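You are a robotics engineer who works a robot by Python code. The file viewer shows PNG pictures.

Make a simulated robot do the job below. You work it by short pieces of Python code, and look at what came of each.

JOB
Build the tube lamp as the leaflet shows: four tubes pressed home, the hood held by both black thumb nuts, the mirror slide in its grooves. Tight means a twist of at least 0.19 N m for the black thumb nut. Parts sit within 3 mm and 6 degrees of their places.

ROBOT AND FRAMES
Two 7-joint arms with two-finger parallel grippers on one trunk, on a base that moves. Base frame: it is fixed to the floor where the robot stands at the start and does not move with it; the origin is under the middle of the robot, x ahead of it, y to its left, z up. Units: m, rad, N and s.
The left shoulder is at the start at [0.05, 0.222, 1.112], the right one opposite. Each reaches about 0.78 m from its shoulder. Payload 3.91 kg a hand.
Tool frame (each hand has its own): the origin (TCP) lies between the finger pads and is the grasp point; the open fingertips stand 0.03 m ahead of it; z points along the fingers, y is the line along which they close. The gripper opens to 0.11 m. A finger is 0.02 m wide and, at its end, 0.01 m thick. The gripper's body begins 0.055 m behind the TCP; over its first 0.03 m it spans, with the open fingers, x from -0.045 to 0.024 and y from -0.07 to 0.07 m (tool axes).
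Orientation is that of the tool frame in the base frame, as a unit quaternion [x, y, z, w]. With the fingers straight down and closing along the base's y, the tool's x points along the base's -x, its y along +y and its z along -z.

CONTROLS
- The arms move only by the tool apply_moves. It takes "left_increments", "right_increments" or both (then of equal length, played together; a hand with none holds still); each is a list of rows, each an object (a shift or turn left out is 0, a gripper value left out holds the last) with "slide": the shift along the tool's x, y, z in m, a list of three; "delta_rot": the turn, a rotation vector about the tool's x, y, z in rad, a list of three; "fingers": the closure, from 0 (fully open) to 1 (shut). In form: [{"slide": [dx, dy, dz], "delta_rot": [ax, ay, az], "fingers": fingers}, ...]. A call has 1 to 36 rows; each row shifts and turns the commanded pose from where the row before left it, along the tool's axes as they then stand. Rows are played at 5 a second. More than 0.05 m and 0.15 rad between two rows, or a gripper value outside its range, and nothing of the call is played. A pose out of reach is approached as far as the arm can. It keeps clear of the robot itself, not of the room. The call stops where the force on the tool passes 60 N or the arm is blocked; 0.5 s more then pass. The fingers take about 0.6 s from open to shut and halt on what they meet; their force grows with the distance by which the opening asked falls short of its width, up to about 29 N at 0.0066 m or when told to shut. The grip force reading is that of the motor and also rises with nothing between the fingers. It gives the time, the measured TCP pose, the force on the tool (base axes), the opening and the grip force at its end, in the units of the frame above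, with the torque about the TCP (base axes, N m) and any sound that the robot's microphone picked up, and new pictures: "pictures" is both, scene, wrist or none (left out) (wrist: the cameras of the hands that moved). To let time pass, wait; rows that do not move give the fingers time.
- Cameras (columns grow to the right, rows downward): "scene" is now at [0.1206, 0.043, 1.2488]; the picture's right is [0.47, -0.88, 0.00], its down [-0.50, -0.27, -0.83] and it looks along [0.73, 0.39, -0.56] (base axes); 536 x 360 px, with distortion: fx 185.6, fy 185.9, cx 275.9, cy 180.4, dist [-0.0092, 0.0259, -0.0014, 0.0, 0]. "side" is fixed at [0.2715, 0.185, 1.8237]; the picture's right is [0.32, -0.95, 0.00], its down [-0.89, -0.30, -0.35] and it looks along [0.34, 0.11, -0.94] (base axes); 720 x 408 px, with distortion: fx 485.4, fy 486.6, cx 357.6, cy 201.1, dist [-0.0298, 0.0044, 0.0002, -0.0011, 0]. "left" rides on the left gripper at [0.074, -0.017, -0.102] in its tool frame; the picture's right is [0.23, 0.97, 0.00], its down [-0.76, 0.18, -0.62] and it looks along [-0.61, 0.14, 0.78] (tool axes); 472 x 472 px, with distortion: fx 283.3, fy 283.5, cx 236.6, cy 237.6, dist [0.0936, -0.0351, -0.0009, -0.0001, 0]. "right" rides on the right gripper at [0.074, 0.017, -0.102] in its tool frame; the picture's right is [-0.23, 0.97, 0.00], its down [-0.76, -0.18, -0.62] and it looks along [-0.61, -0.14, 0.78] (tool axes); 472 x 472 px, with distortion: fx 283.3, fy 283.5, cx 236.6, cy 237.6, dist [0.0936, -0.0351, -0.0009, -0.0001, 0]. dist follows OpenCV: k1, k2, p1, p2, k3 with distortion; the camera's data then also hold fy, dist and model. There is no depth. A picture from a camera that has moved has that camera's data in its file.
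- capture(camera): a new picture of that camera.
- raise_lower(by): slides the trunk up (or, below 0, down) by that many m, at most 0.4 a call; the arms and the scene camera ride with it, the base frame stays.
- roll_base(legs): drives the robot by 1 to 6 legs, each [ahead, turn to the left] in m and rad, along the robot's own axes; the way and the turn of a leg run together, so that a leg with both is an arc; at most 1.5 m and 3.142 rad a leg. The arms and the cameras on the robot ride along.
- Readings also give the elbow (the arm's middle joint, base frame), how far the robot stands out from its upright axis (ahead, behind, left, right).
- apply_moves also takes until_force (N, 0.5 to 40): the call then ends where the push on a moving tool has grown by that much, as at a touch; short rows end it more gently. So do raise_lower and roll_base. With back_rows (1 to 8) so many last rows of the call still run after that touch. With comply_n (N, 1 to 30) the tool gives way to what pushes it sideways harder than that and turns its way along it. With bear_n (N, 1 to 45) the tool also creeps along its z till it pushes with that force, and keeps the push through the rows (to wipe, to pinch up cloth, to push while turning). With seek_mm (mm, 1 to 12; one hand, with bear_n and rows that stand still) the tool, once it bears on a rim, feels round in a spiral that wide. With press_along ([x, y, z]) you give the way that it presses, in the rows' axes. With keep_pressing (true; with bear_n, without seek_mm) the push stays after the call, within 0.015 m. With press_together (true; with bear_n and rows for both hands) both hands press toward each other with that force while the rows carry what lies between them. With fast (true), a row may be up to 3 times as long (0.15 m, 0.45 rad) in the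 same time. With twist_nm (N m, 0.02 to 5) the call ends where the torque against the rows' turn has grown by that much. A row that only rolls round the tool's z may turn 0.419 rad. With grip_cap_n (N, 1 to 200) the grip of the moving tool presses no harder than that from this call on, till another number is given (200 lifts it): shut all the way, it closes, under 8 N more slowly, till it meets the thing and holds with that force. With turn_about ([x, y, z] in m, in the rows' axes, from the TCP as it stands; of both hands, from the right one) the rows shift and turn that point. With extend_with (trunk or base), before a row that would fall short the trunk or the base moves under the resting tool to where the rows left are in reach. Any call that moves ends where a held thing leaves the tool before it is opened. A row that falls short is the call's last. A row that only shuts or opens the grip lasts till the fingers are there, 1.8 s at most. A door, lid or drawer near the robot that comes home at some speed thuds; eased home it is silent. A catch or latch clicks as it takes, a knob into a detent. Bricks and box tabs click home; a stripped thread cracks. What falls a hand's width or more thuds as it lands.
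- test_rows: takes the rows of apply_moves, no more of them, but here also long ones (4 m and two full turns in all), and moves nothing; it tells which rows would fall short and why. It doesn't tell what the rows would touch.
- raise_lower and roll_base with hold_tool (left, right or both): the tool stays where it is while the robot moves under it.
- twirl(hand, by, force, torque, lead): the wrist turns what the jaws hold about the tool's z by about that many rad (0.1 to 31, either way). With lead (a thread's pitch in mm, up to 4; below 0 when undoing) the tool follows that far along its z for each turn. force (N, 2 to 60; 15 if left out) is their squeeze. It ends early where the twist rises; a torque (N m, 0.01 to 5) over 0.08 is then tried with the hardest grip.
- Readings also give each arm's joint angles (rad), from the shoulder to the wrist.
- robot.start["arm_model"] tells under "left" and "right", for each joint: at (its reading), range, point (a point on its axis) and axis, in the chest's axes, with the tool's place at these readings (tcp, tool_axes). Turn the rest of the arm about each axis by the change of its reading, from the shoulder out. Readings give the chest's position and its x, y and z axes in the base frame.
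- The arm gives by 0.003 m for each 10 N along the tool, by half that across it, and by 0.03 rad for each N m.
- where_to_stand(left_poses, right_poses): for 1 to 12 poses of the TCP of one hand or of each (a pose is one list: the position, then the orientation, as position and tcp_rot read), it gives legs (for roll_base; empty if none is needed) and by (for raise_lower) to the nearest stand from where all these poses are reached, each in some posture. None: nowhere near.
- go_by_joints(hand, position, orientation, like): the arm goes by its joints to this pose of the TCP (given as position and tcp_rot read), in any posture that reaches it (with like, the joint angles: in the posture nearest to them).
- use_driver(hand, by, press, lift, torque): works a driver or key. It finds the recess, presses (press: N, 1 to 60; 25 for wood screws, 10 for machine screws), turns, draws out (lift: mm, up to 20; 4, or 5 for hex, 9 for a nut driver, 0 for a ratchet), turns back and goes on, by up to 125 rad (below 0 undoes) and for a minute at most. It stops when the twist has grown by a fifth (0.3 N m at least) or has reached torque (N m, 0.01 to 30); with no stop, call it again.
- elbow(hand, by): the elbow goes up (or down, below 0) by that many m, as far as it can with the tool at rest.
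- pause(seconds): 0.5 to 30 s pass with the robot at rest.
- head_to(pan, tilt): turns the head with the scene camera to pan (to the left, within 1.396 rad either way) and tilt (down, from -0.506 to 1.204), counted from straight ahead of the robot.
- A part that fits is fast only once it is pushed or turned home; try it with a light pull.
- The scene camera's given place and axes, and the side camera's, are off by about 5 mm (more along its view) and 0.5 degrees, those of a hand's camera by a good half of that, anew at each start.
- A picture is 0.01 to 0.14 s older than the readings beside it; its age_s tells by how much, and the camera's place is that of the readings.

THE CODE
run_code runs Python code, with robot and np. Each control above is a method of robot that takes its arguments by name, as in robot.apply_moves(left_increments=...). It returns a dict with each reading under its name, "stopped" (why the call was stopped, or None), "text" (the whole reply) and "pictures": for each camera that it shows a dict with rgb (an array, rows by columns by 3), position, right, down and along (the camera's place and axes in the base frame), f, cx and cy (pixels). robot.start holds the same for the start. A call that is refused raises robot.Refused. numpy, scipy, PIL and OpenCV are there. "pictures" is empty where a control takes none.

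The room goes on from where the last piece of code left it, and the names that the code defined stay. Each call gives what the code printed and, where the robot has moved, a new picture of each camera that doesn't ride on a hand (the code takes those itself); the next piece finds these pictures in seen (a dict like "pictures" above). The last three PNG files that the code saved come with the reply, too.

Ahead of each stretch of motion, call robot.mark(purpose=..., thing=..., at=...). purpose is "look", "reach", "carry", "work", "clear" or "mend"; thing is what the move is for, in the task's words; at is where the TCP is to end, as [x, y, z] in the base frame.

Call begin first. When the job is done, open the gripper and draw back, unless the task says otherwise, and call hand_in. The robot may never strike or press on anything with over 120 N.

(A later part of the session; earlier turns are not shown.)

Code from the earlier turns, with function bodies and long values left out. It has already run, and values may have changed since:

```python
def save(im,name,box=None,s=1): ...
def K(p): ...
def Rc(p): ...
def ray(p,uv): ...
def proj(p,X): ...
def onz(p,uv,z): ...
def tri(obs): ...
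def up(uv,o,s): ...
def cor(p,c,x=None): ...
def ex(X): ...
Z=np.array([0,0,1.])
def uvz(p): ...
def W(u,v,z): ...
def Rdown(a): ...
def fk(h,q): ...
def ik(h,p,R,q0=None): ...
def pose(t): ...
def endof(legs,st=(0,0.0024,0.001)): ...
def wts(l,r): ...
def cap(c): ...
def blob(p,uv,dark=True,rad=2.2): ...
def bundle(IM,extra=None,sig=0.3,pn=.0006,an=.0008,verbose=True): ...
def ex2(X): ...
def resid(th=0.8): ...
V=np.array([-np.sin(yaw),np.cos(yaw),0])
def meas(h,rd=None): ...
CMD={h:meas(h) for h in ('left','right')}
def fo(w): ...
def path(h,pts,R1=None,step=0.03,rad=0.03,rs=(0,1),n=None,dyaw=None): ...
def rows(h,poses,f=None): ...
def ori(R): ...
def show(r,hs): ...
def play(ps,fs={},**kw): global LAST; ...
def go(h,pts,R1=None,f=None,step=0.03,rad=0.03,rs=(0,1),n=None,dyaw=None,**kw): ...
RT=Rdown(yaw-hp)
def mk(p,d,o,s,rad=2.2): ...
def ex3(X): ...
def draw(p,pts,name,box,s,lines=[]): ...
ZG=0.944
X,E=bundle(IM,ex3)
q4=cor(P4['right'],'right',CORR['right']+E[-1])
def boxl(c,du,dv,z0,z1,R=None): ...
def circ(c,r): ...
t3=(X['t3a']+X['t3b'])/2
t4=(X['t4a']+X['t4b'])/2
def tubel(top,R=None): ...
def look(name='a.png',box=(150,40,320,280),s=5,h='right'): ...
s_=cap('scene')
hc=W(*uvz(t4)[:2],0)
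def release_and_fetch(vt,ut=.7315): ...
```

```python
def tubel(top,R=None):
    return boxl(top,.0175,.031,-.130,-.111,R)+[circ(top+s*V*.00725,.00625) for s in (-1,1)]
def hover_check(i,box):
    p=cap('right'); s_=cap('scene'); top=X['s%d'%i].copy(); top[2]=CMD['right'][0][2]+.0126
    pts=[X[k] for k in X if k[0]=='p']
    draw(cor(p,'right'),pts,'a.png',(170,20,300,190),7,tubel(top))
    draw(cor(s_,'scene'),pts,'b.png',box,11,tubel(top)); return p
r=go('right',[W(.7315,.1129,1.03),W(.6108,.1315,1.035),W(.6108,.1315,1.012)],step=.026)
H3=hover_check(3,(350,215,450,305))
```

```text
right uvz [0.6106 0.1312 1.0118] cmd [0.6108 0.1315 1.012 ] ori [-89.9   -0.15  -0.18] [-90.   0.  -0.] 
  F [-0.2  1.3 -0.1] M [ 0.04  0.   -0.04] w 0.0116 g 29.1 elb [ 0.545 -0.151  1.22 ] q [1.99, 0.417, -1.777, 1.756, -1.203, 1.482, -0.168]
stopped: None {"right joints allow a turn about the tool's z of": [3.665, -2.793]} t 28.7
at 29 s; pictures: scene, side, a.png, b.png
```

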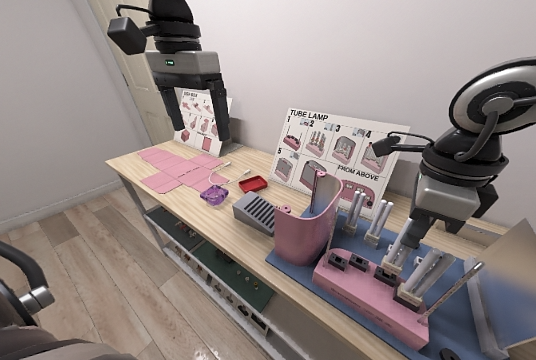

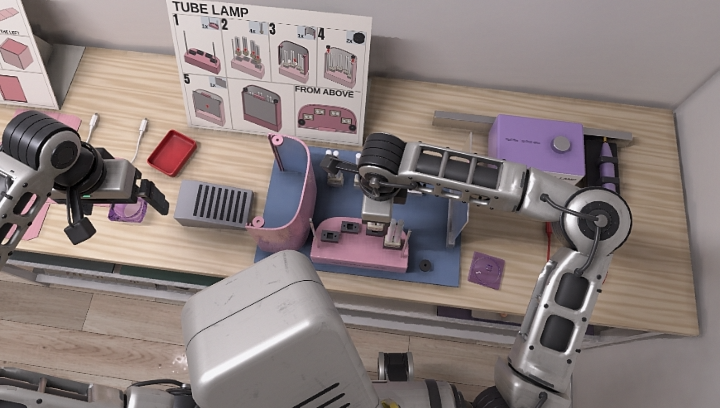

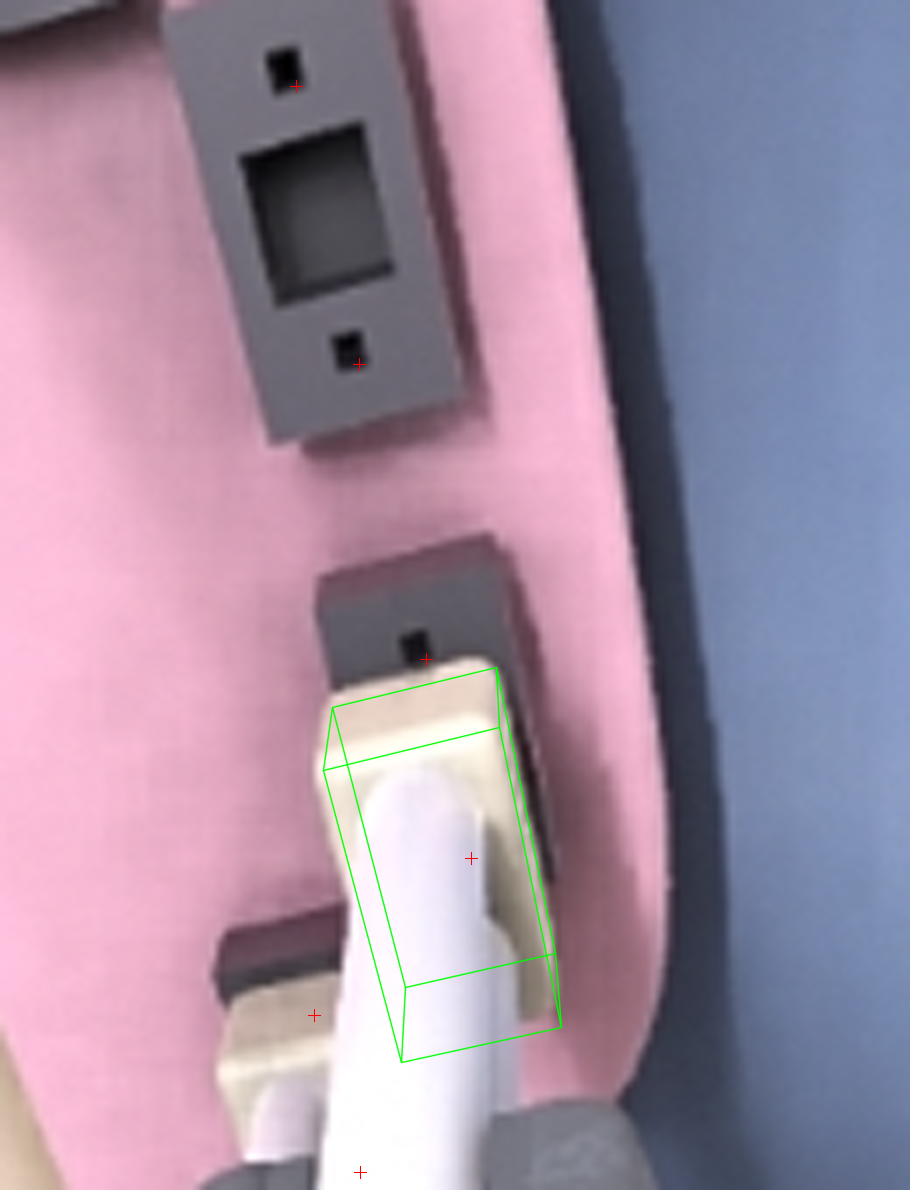

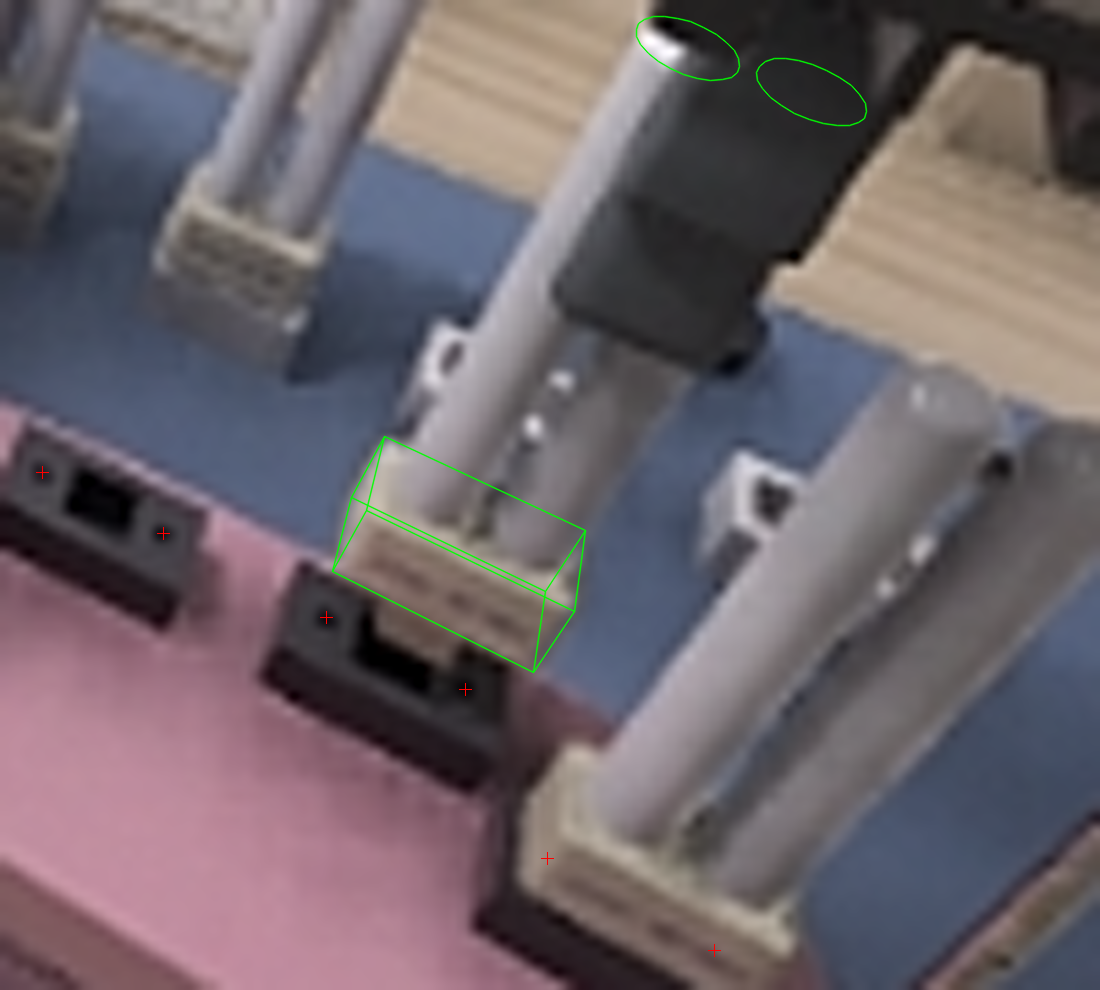

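```python
def press(u,v):
    robot.mark(purpose='work',thing='tube',at=list(W(u,v,.989)))
    r=go('right',[W(u,v,1.006),W(u,v,.978)],step=.004,rad=.003,until_force=15)
    CMD['right']=(W(u,v,meas('right')[0][2]),RT); return r
def tug(u,v):
    z=CMD['right'][0][2]
    r=go('right',[W(u,v,z+.005)],step=.0013,until_force=3)
    CMD['right']=(W(u,v,meas('right')[0][2]+.0005),RT); return r
r=press(.6103,.1315)
p=look(); s_=cap('scene')
draw(cor(s_,'scene'),[],'b.png',(350,215,450,305),11,tubel(X['s3']+Z*.130)+tubel(X['s4']+Z*.130))
```

```text
right uvz [0.6115 0.1299 0.9899] cmd [0.6115 0.1299 0.9899] ori [-89.9   -0.15  -0.18] [-89.9   -0.15  -0.18] 
  F [0.7 0.3 0.2] M [-0.05 -0.01 -0.01] w 0.0116 g 29.0 elb [ 0.552 -0.147  1.207] q [1.951, 0.419, -1.796, 1.777, -1.244, 1.445, -0.15]
stopped: stopped in row 10 (right hand): the force on the tool changed by as much as was asked; the commanded pose now lies on the row's line, as far along as the tool got {"right joints allow a turn about the tool's z of": [3.665, -2.793], 'heard': 'snap', 'stopped in row 10 (right hand)': "the force on the tool changed by as much as was asked; the commanded pose now lies on the row's line, as far along as the tool got"} t 31.2
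at 31 s; pictures: scene, side, a.png, b.png
```

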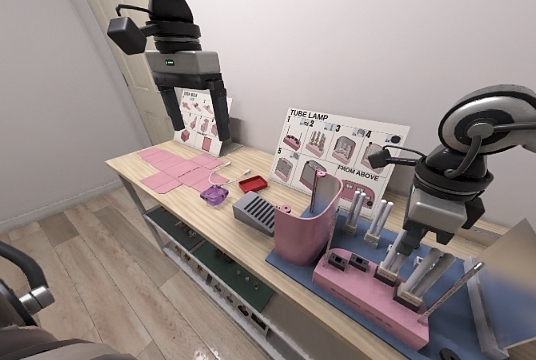

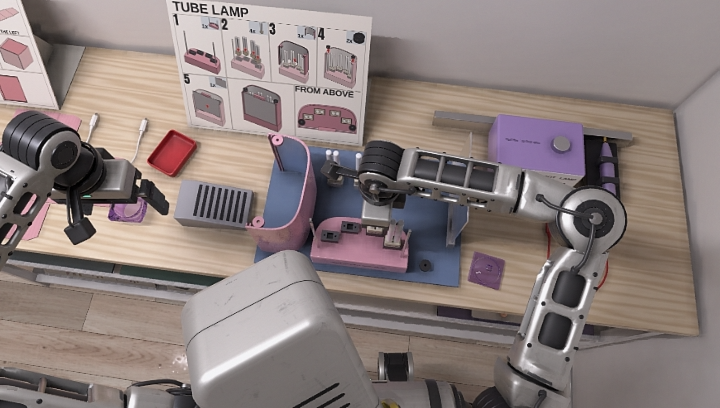

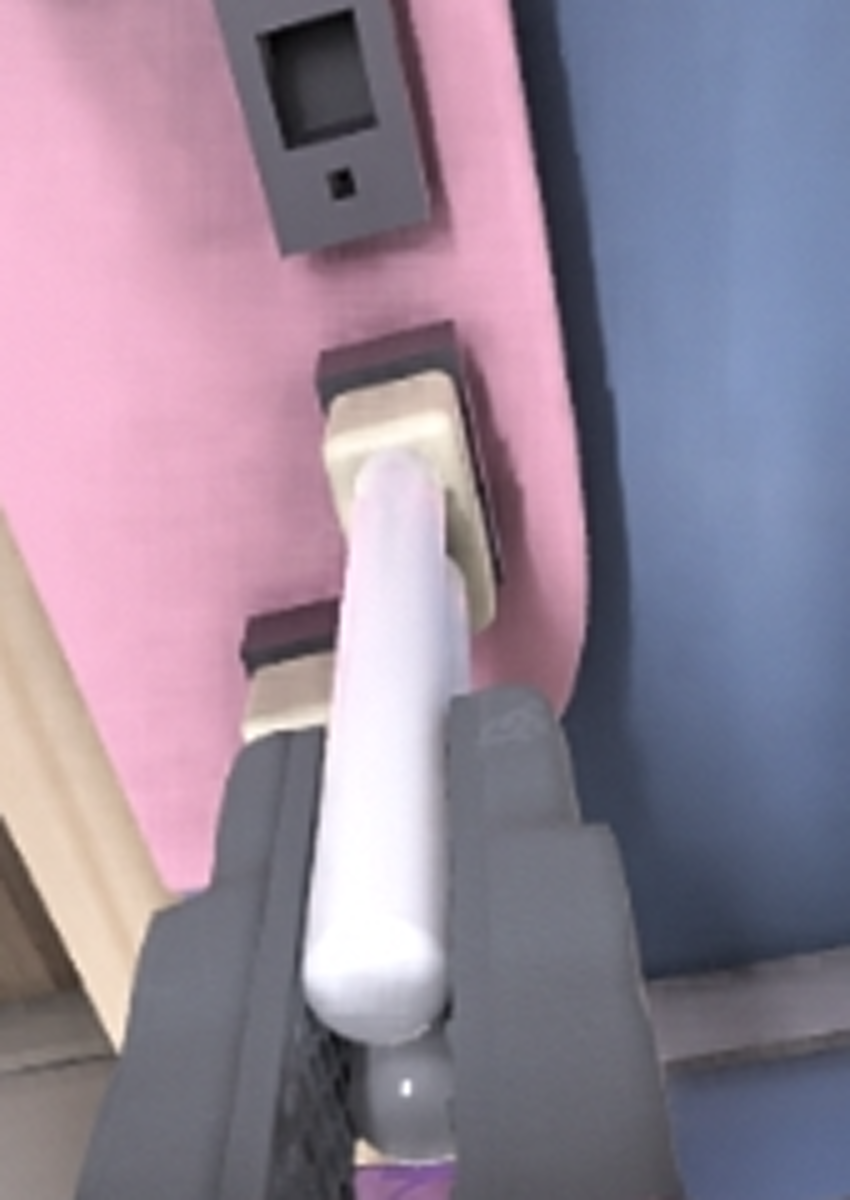

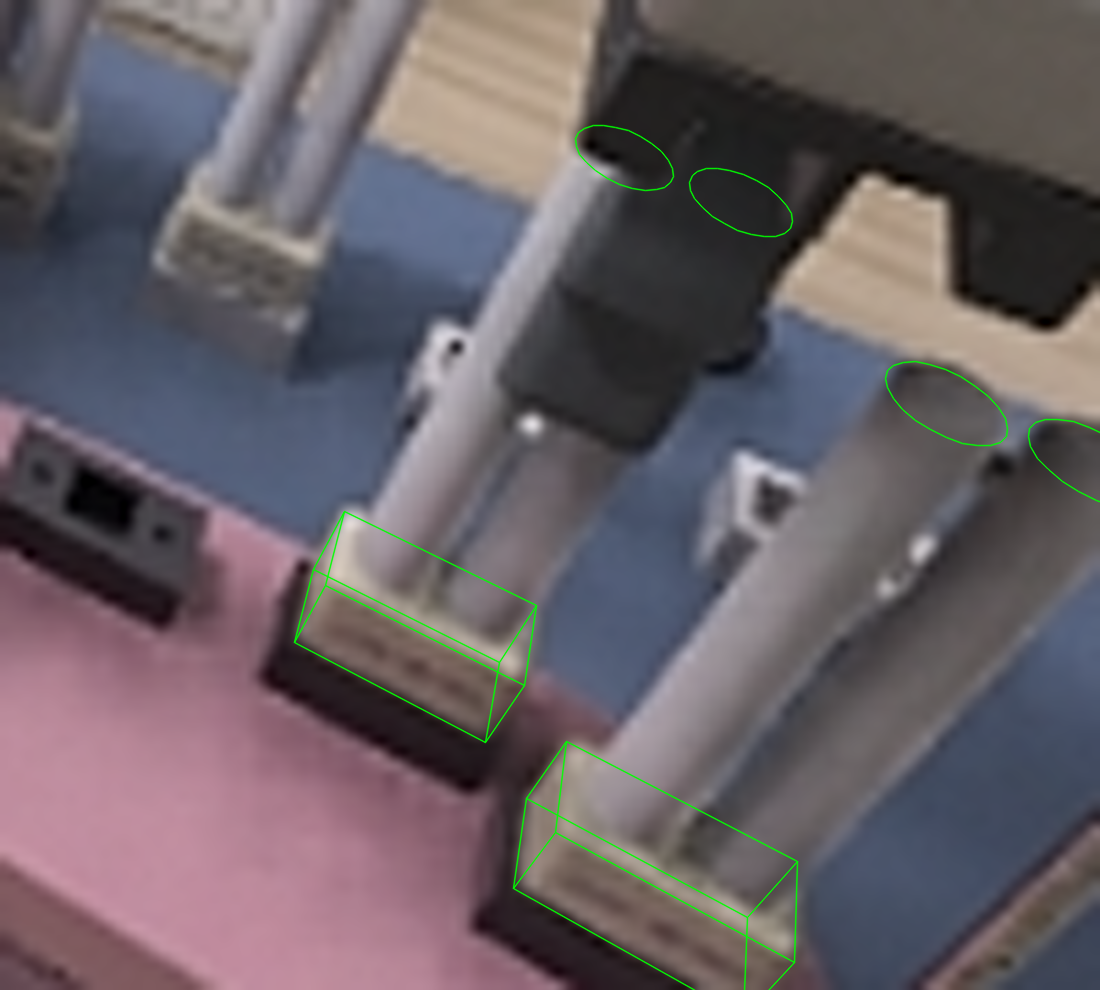

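```python
r=tug(.6103,.1315)
if r['stopped'] and meas('right')[0][2]<.9915:
    r=release_and_fetch(.1729)
    G2=look(box=(0,0,472,340),s=3)
```

```text
right uvz [0.6115 0.1299 0.99  ] cmd [0.6115 0.1299 0.99  ] ori [-89.9   -0.15  -0.18] [-89.9   -0.15  -0.18] 
  F [ 0.2 -0.1 -0.5] M [-0.01  0.02 -0.01] w 0.0116 g 29.1 elb [ 0.549 -0.15   1.213] q [1.95, 0.419, -1.796, 1.775, -1.246, 1.447, -0.15]
stopped: stopped in row 4 (right hand): the force on the tool changed by as much as was asked; the commanded pose now lies on the row's line, as far along as the tool got {"right joints allow a turn about the tool's z of": [3.665, -2.793], 'stopped in row 4 (right hand)': "the force on the tool changed by as much as was asked; the commanded pose now lies on the row's line, as far along as the tool got"} t 32.5
right uvz [0.6115 0.13   0.9901] cmd [0.6103 0.1315 0.9905] ori [-89.9   -0.15  -0.18] [-90.   0.  -0.] 
  F [ 0.   0.1 -0.5] M [ 0.    0.01 -0.03] w 0.0324 g 0.1 elb [ 0.549 -0.15   1.213] q [1.95, 0.419, -1.796, 1.775, -1.246, 1.447, -0.15]
stopped: None {'left_mean force': [-0.13, 0.13, -0.01], 'right_mean force': [-0.01, 0.04, -0.09], "right joints allow a turn about the tool's z of": [3.665, -2.793]} t 33.0
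right uvz [0.732  0.1712 0.9422] cmd [0.7315 0.1729 0.944 ] ori [-89.9   -0.13  -0.34] [-90.   0.  -0.] 
  F [ 1.1  0.1 -0.3] M [-0.   -0.02 -0.04] w 0.0116 g 28.7 elb [ 0.571 -0.066  1.165] q [1.766, 0.14, -1.838, 1.103, -1.292, 1.452, -0.527]
stopped: None {"right joints allow a turn about the tool's z of": [3.665, -2.443]} t 36.5
at 37 s; pictures: scene, side, a.png
```

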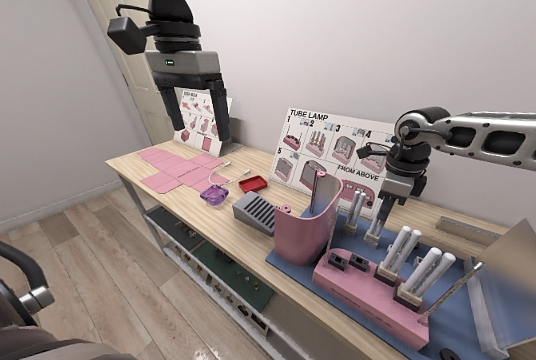

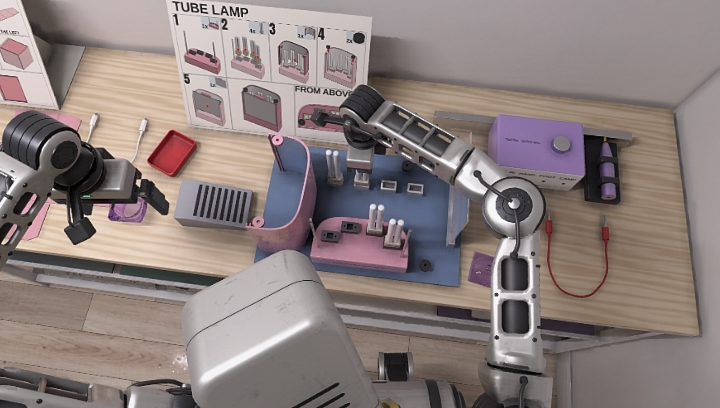

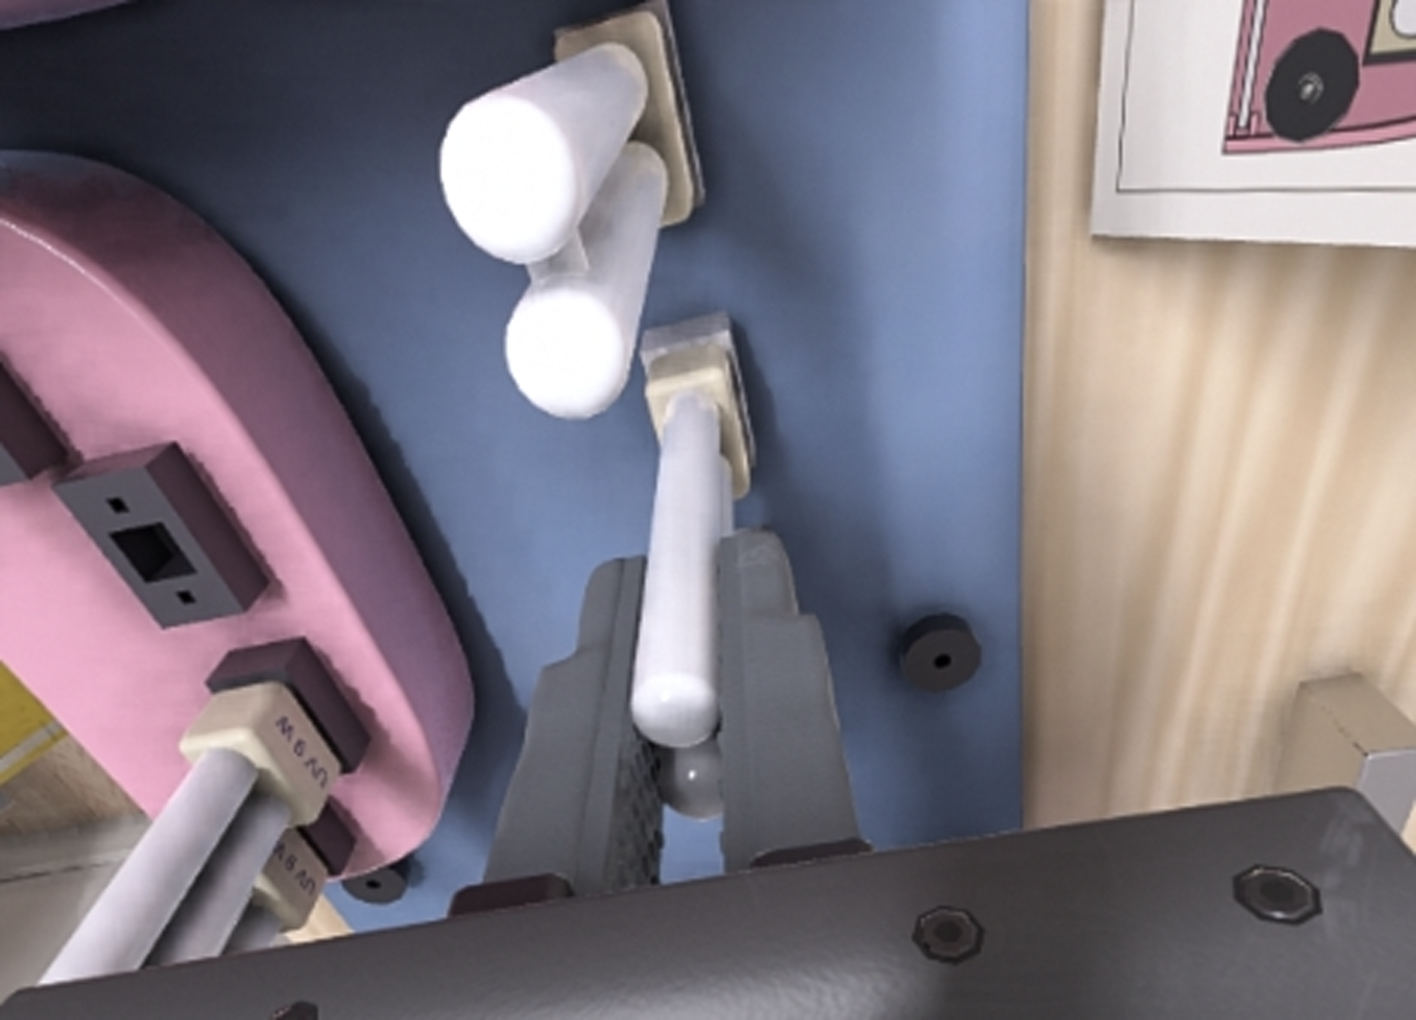

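```python
def carry(ut,vt,u,v,via=None):
    robot.mark(purpose='carry',thing='tube',at=list(W(u,v,.989)))
    slow=[(W(ut,vt,ZG+d),RT) for d in (.002,.006,.011,.016)]
    c=CMD['right']; CMD['right']=slow[-1]
    ps=path('right',[W(ut,vt,1.03)]+(via or [])+[W(u,v,1.035),W(u,v,1.014)],step=.026); CMD['right']=c
    return play({'right':slow+ps})
r=carry(.7315,.1729,.6105,.1835)
H2=hover_check(2,(325,200,425,290))
```

```text
right uvz [0.6108 0.185  1.0135] cmd [0.6105 0.1835 1.014 ] ori [-89.9   -0.13  -0.34] [-90.   0.  -0.] 
  F [ 0.8  0.3 -0.2] M [0.   0.   0.03] w 0.0116 g 29.2 elb [ 0.554 -0.097  1.223] q [1.967, 0.246, -1.751, 1.609, -1.19, 1.489, -0.136]
stopped: None {"right joints allow a turn about the tool's z of": [3.665, -2.793]} t 39.7
at 40 s; pictures: scene, side, a.png, b.png
```

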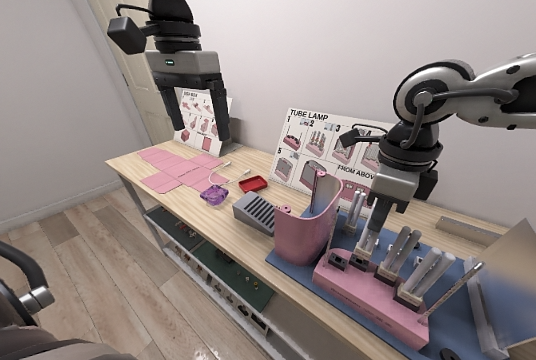

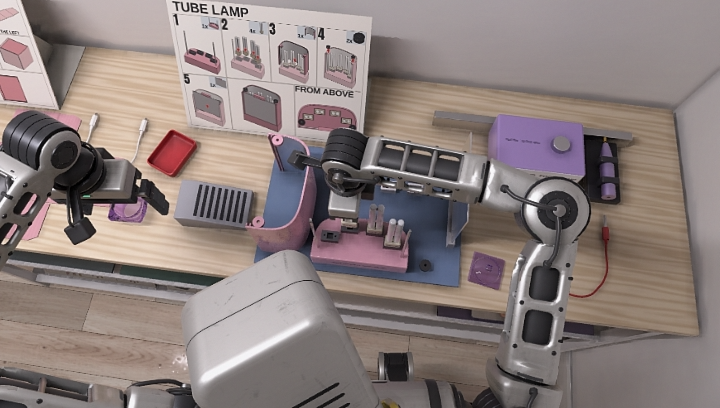

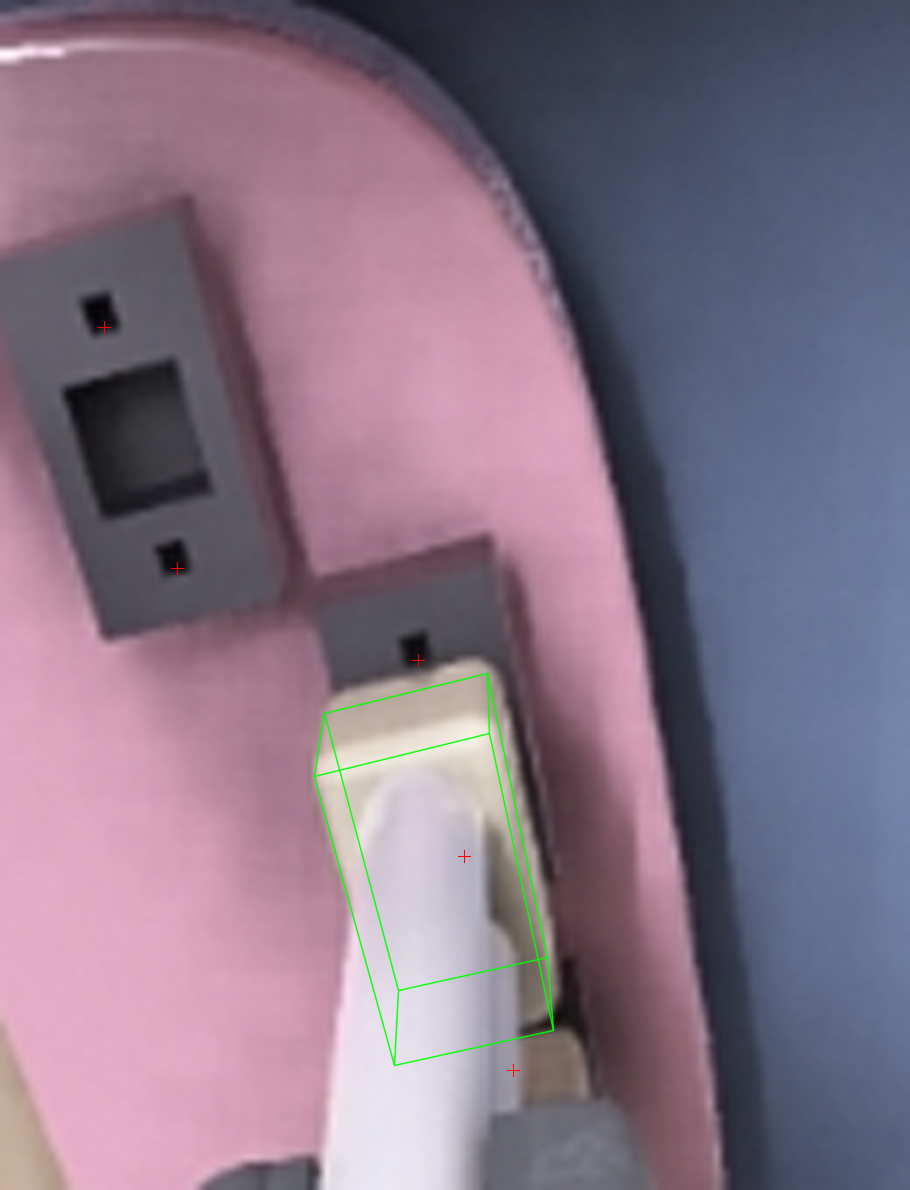

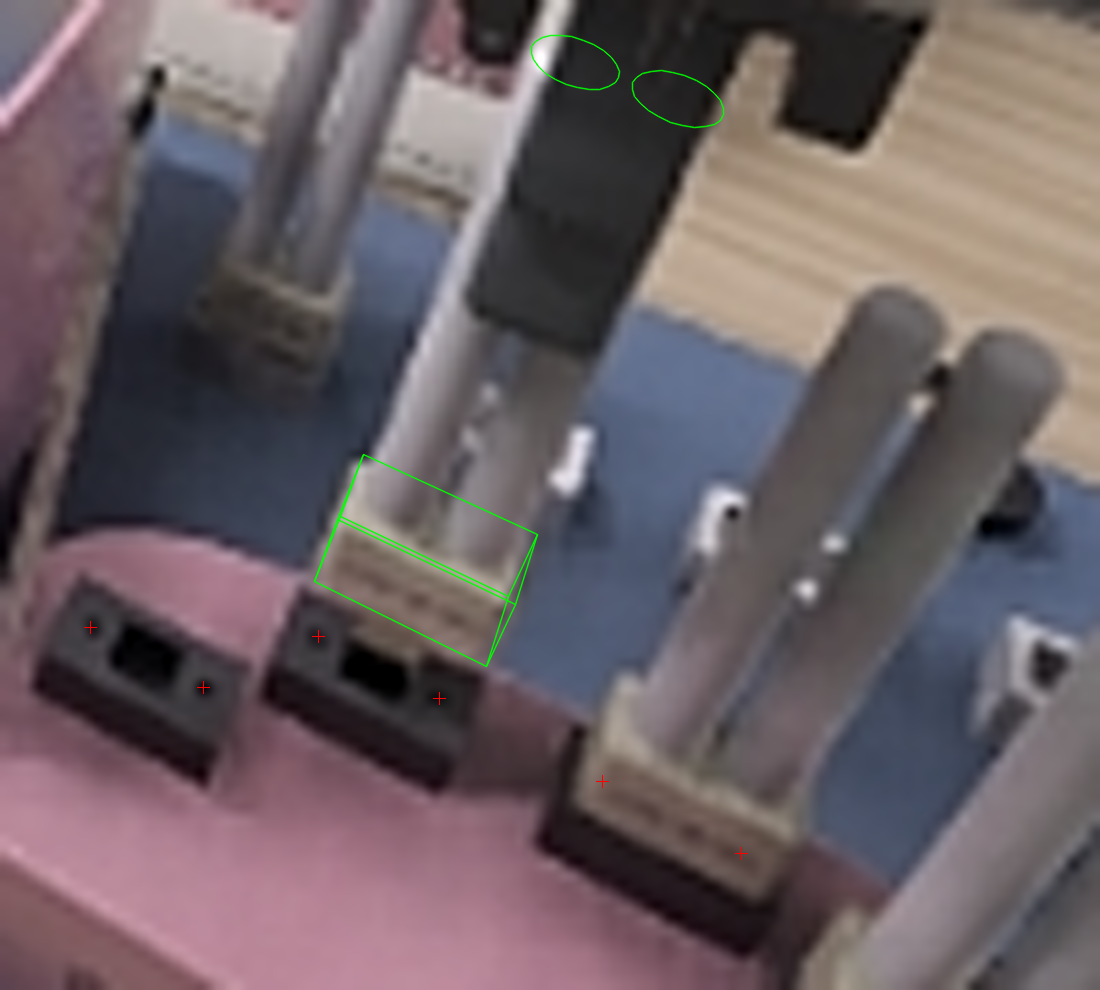

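```python
r=press(.6101,.1831)
p=look('b.png')
if r.get('heard')=='snap' and meas('right')[0][2]<.992:
    r=tug(.6101,.1831)
    if r['stopped'] and meas('right')[0][2]<.9925:
        r=release_and_fetch(.2328)
        G1=look(box=(0,0,472,340),s=3)
```

```text
right uvz [0.6095 0.1833 0.9888] cmd [0.6095 0.1833 0.9888] ori [-89.9   -0.13  -0.34] [-89.9   -0.13  -0.34] 
  F [-0.5 -0.2  1.8] M [-0.05 -0.02 -0.01] w 0.0116 g 29.5 elb [ 0.56  -0.098  1.209] q [1.929, 0.248, -1.773, 1.632, -1.232, 1.449, -0.12]
stopped: stopped in row 11 (right hand): the force on the tool changed by as much as was asked; the commanded pose now lies on the row's line, as far along as the tool got {"right joints allow a turn about the tool's z of": [3.665, -2.793], 'heard': 'snap', 'stopped in row 11 (right hand)': "the force on the tool changed by as much as was asked; the commanded pose now lies on the row's line, as far along as the tool got"} t 42.5
right uvz [0.6094 0.1832 0.9888] cmd [0.6094 0.1832 0.9888] ori [-89.9   -0.13  -0.34] [-89.9   -0.13  -0.34] 
  F [ 1.1  1.6 -0.1] M [ 0.03 -0.03 -0.03] w 0.0116 g 29.0 elb [ 0.56  -0.098  1.209] q [1.929, 0.248, -1.773, 1.634, -1.232, 1.449, -0.119]
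stopped: stopped in row 3 (right hand): the force on the tool changed by as much as was asked; the commanded pose now lies on the row's line, as far along as the tool got {"right joints allow a turn about the tool's z of": [3.665, -2.793], 'stopped in row 3 (right hand)': "the force on the tool changed by as much as was asked; the commanded pose now lies on the row's line, as far along as the tool got"} t 43.6
right uvz [0.6103 0.1822 0.99  ] cmd [0.6101 0.1831 0.9893] ori [-89.9   -0.15  -0.18] [-90.   0.  -0.] 
  F [-1.4  0.1 -0.7] M [-0.02 -0.01  0.02] w 0.0325 g 0.0 elb [ 0.558 -0.101  1.208] q [1.929, 0.251, -1.773, 1.639, -1.232, 1.449, -0.117]
stopped: None {'left_mean force': [-0.06, 0.13, -0.02], 'right_mean force': [0.12, 0.3, 0.15], "right joints allow a turn about the tool's z of": [3.665, -2.793]} t 44.1
right uvz [0.7312 0.2332 0.9442] cmd [0.7315 0.2328 0.944 ] ori [-89.9   -0.15  -0.18] [-90.   0.  -0.] 
  F [0.2 0.4 0.7] M [0.   0.01 0.  ] w 0.0115 g 29.0 elb [ 0.56  -0.001  1.149] q [1.723, -0.079, -1.799, 0.836, -1.3, 1.499, -0.562]
stopped: None {"right joints allow a turn about the tool's z of": [3.665, -2.443]} t 47.5
at 48 s; pictures: scene, side, b.png, a.png
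```

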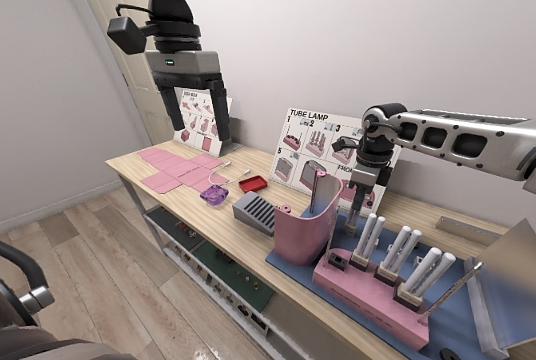

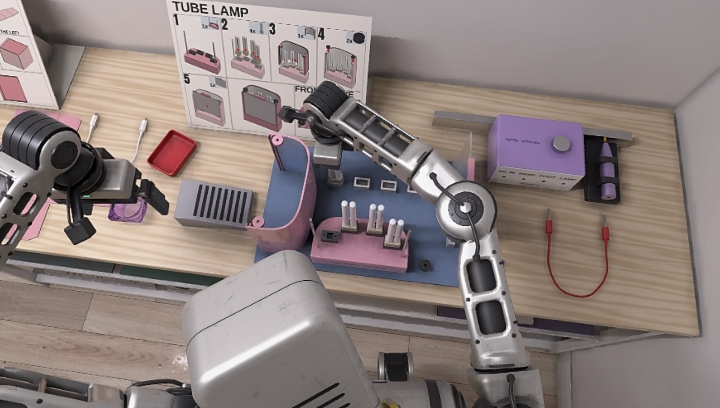

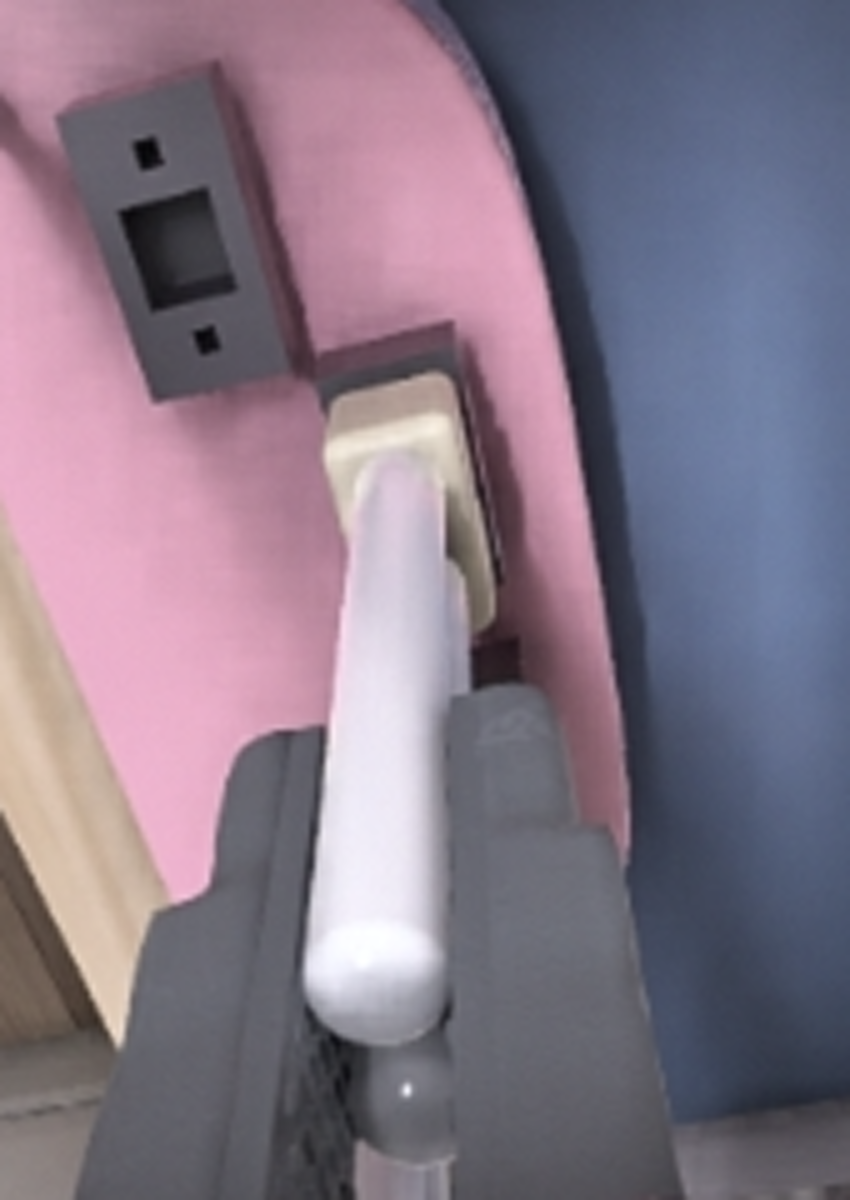

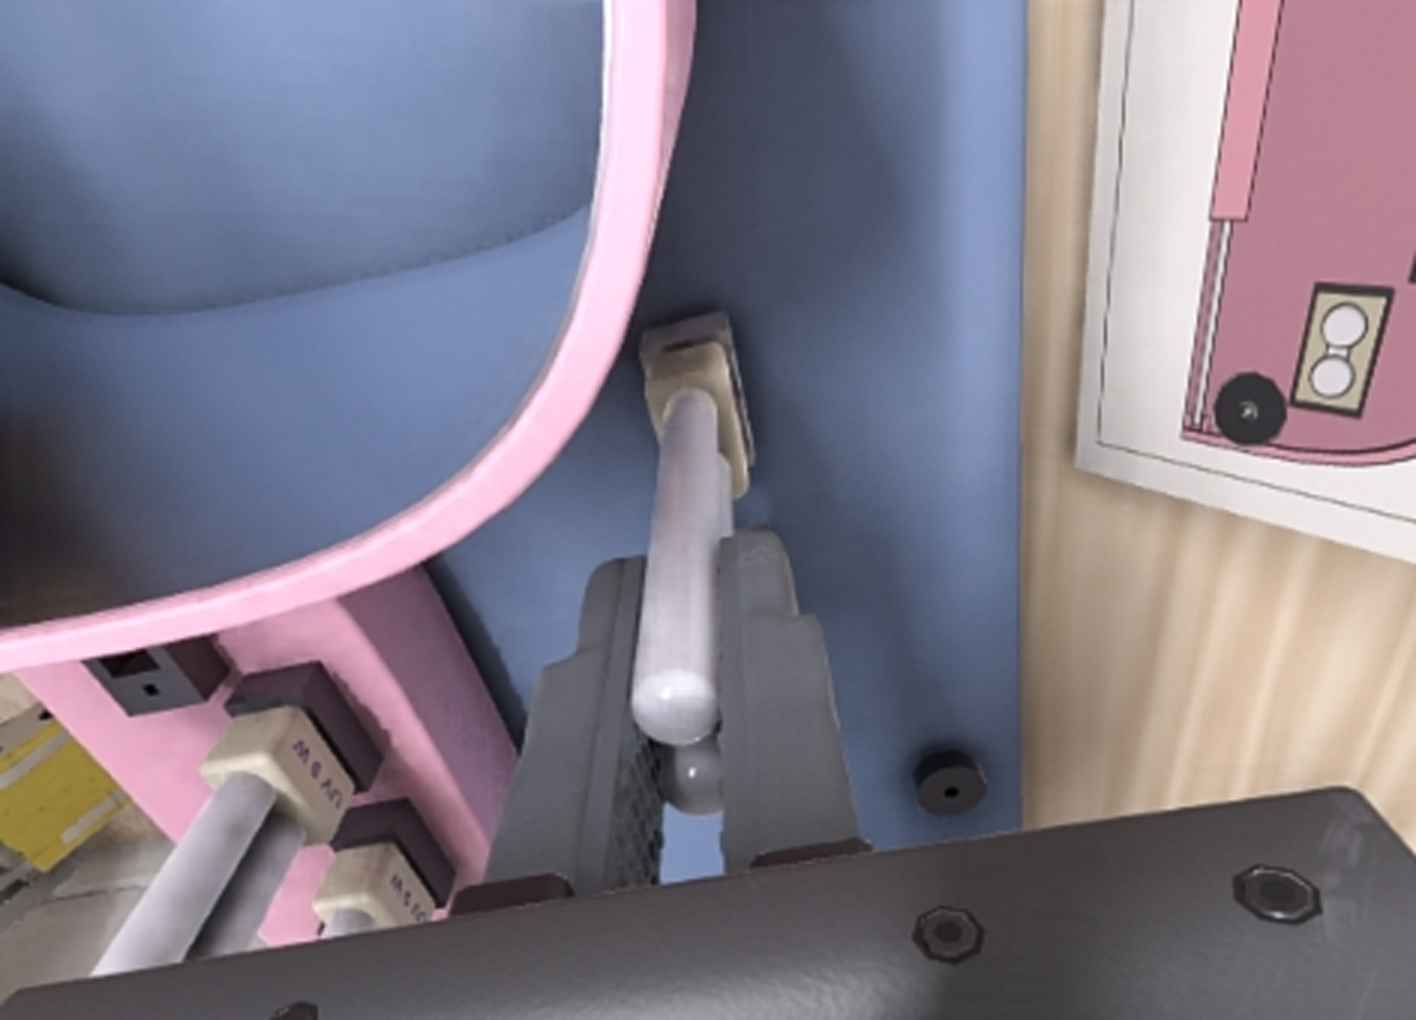

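```python
r=carry(.7315,.2328,.5862,.2211,via=[W(.63,.227,1.034)])
H1=hover_check(1,(295,195,395,285))
save(H1,'c.png',(0,0,472,340),3)
```

```text
right uvz [0.5865 0.2207 1.0145] cmd [0.5862 0.2211 1.014 ] ori [-90.06  -0.15  -0.18] [-90.   0.  -0.] 
  F [-1.3 -1.  -0.2] M [ 0.03 -0.01 -0.02] w 0.0115 g 29.3 elb [ 0.558 -0.065  1.22 ] q [1.957, 0.134, -1.709, 1.578, -1.19, 1.494, -0.045]
stopped: None {"right joints allow a turn about the tool's z of": [3.665, -2.967]} t 50.9
at 51 s; pictures: scene, side, a.png, b.png, c.png
```

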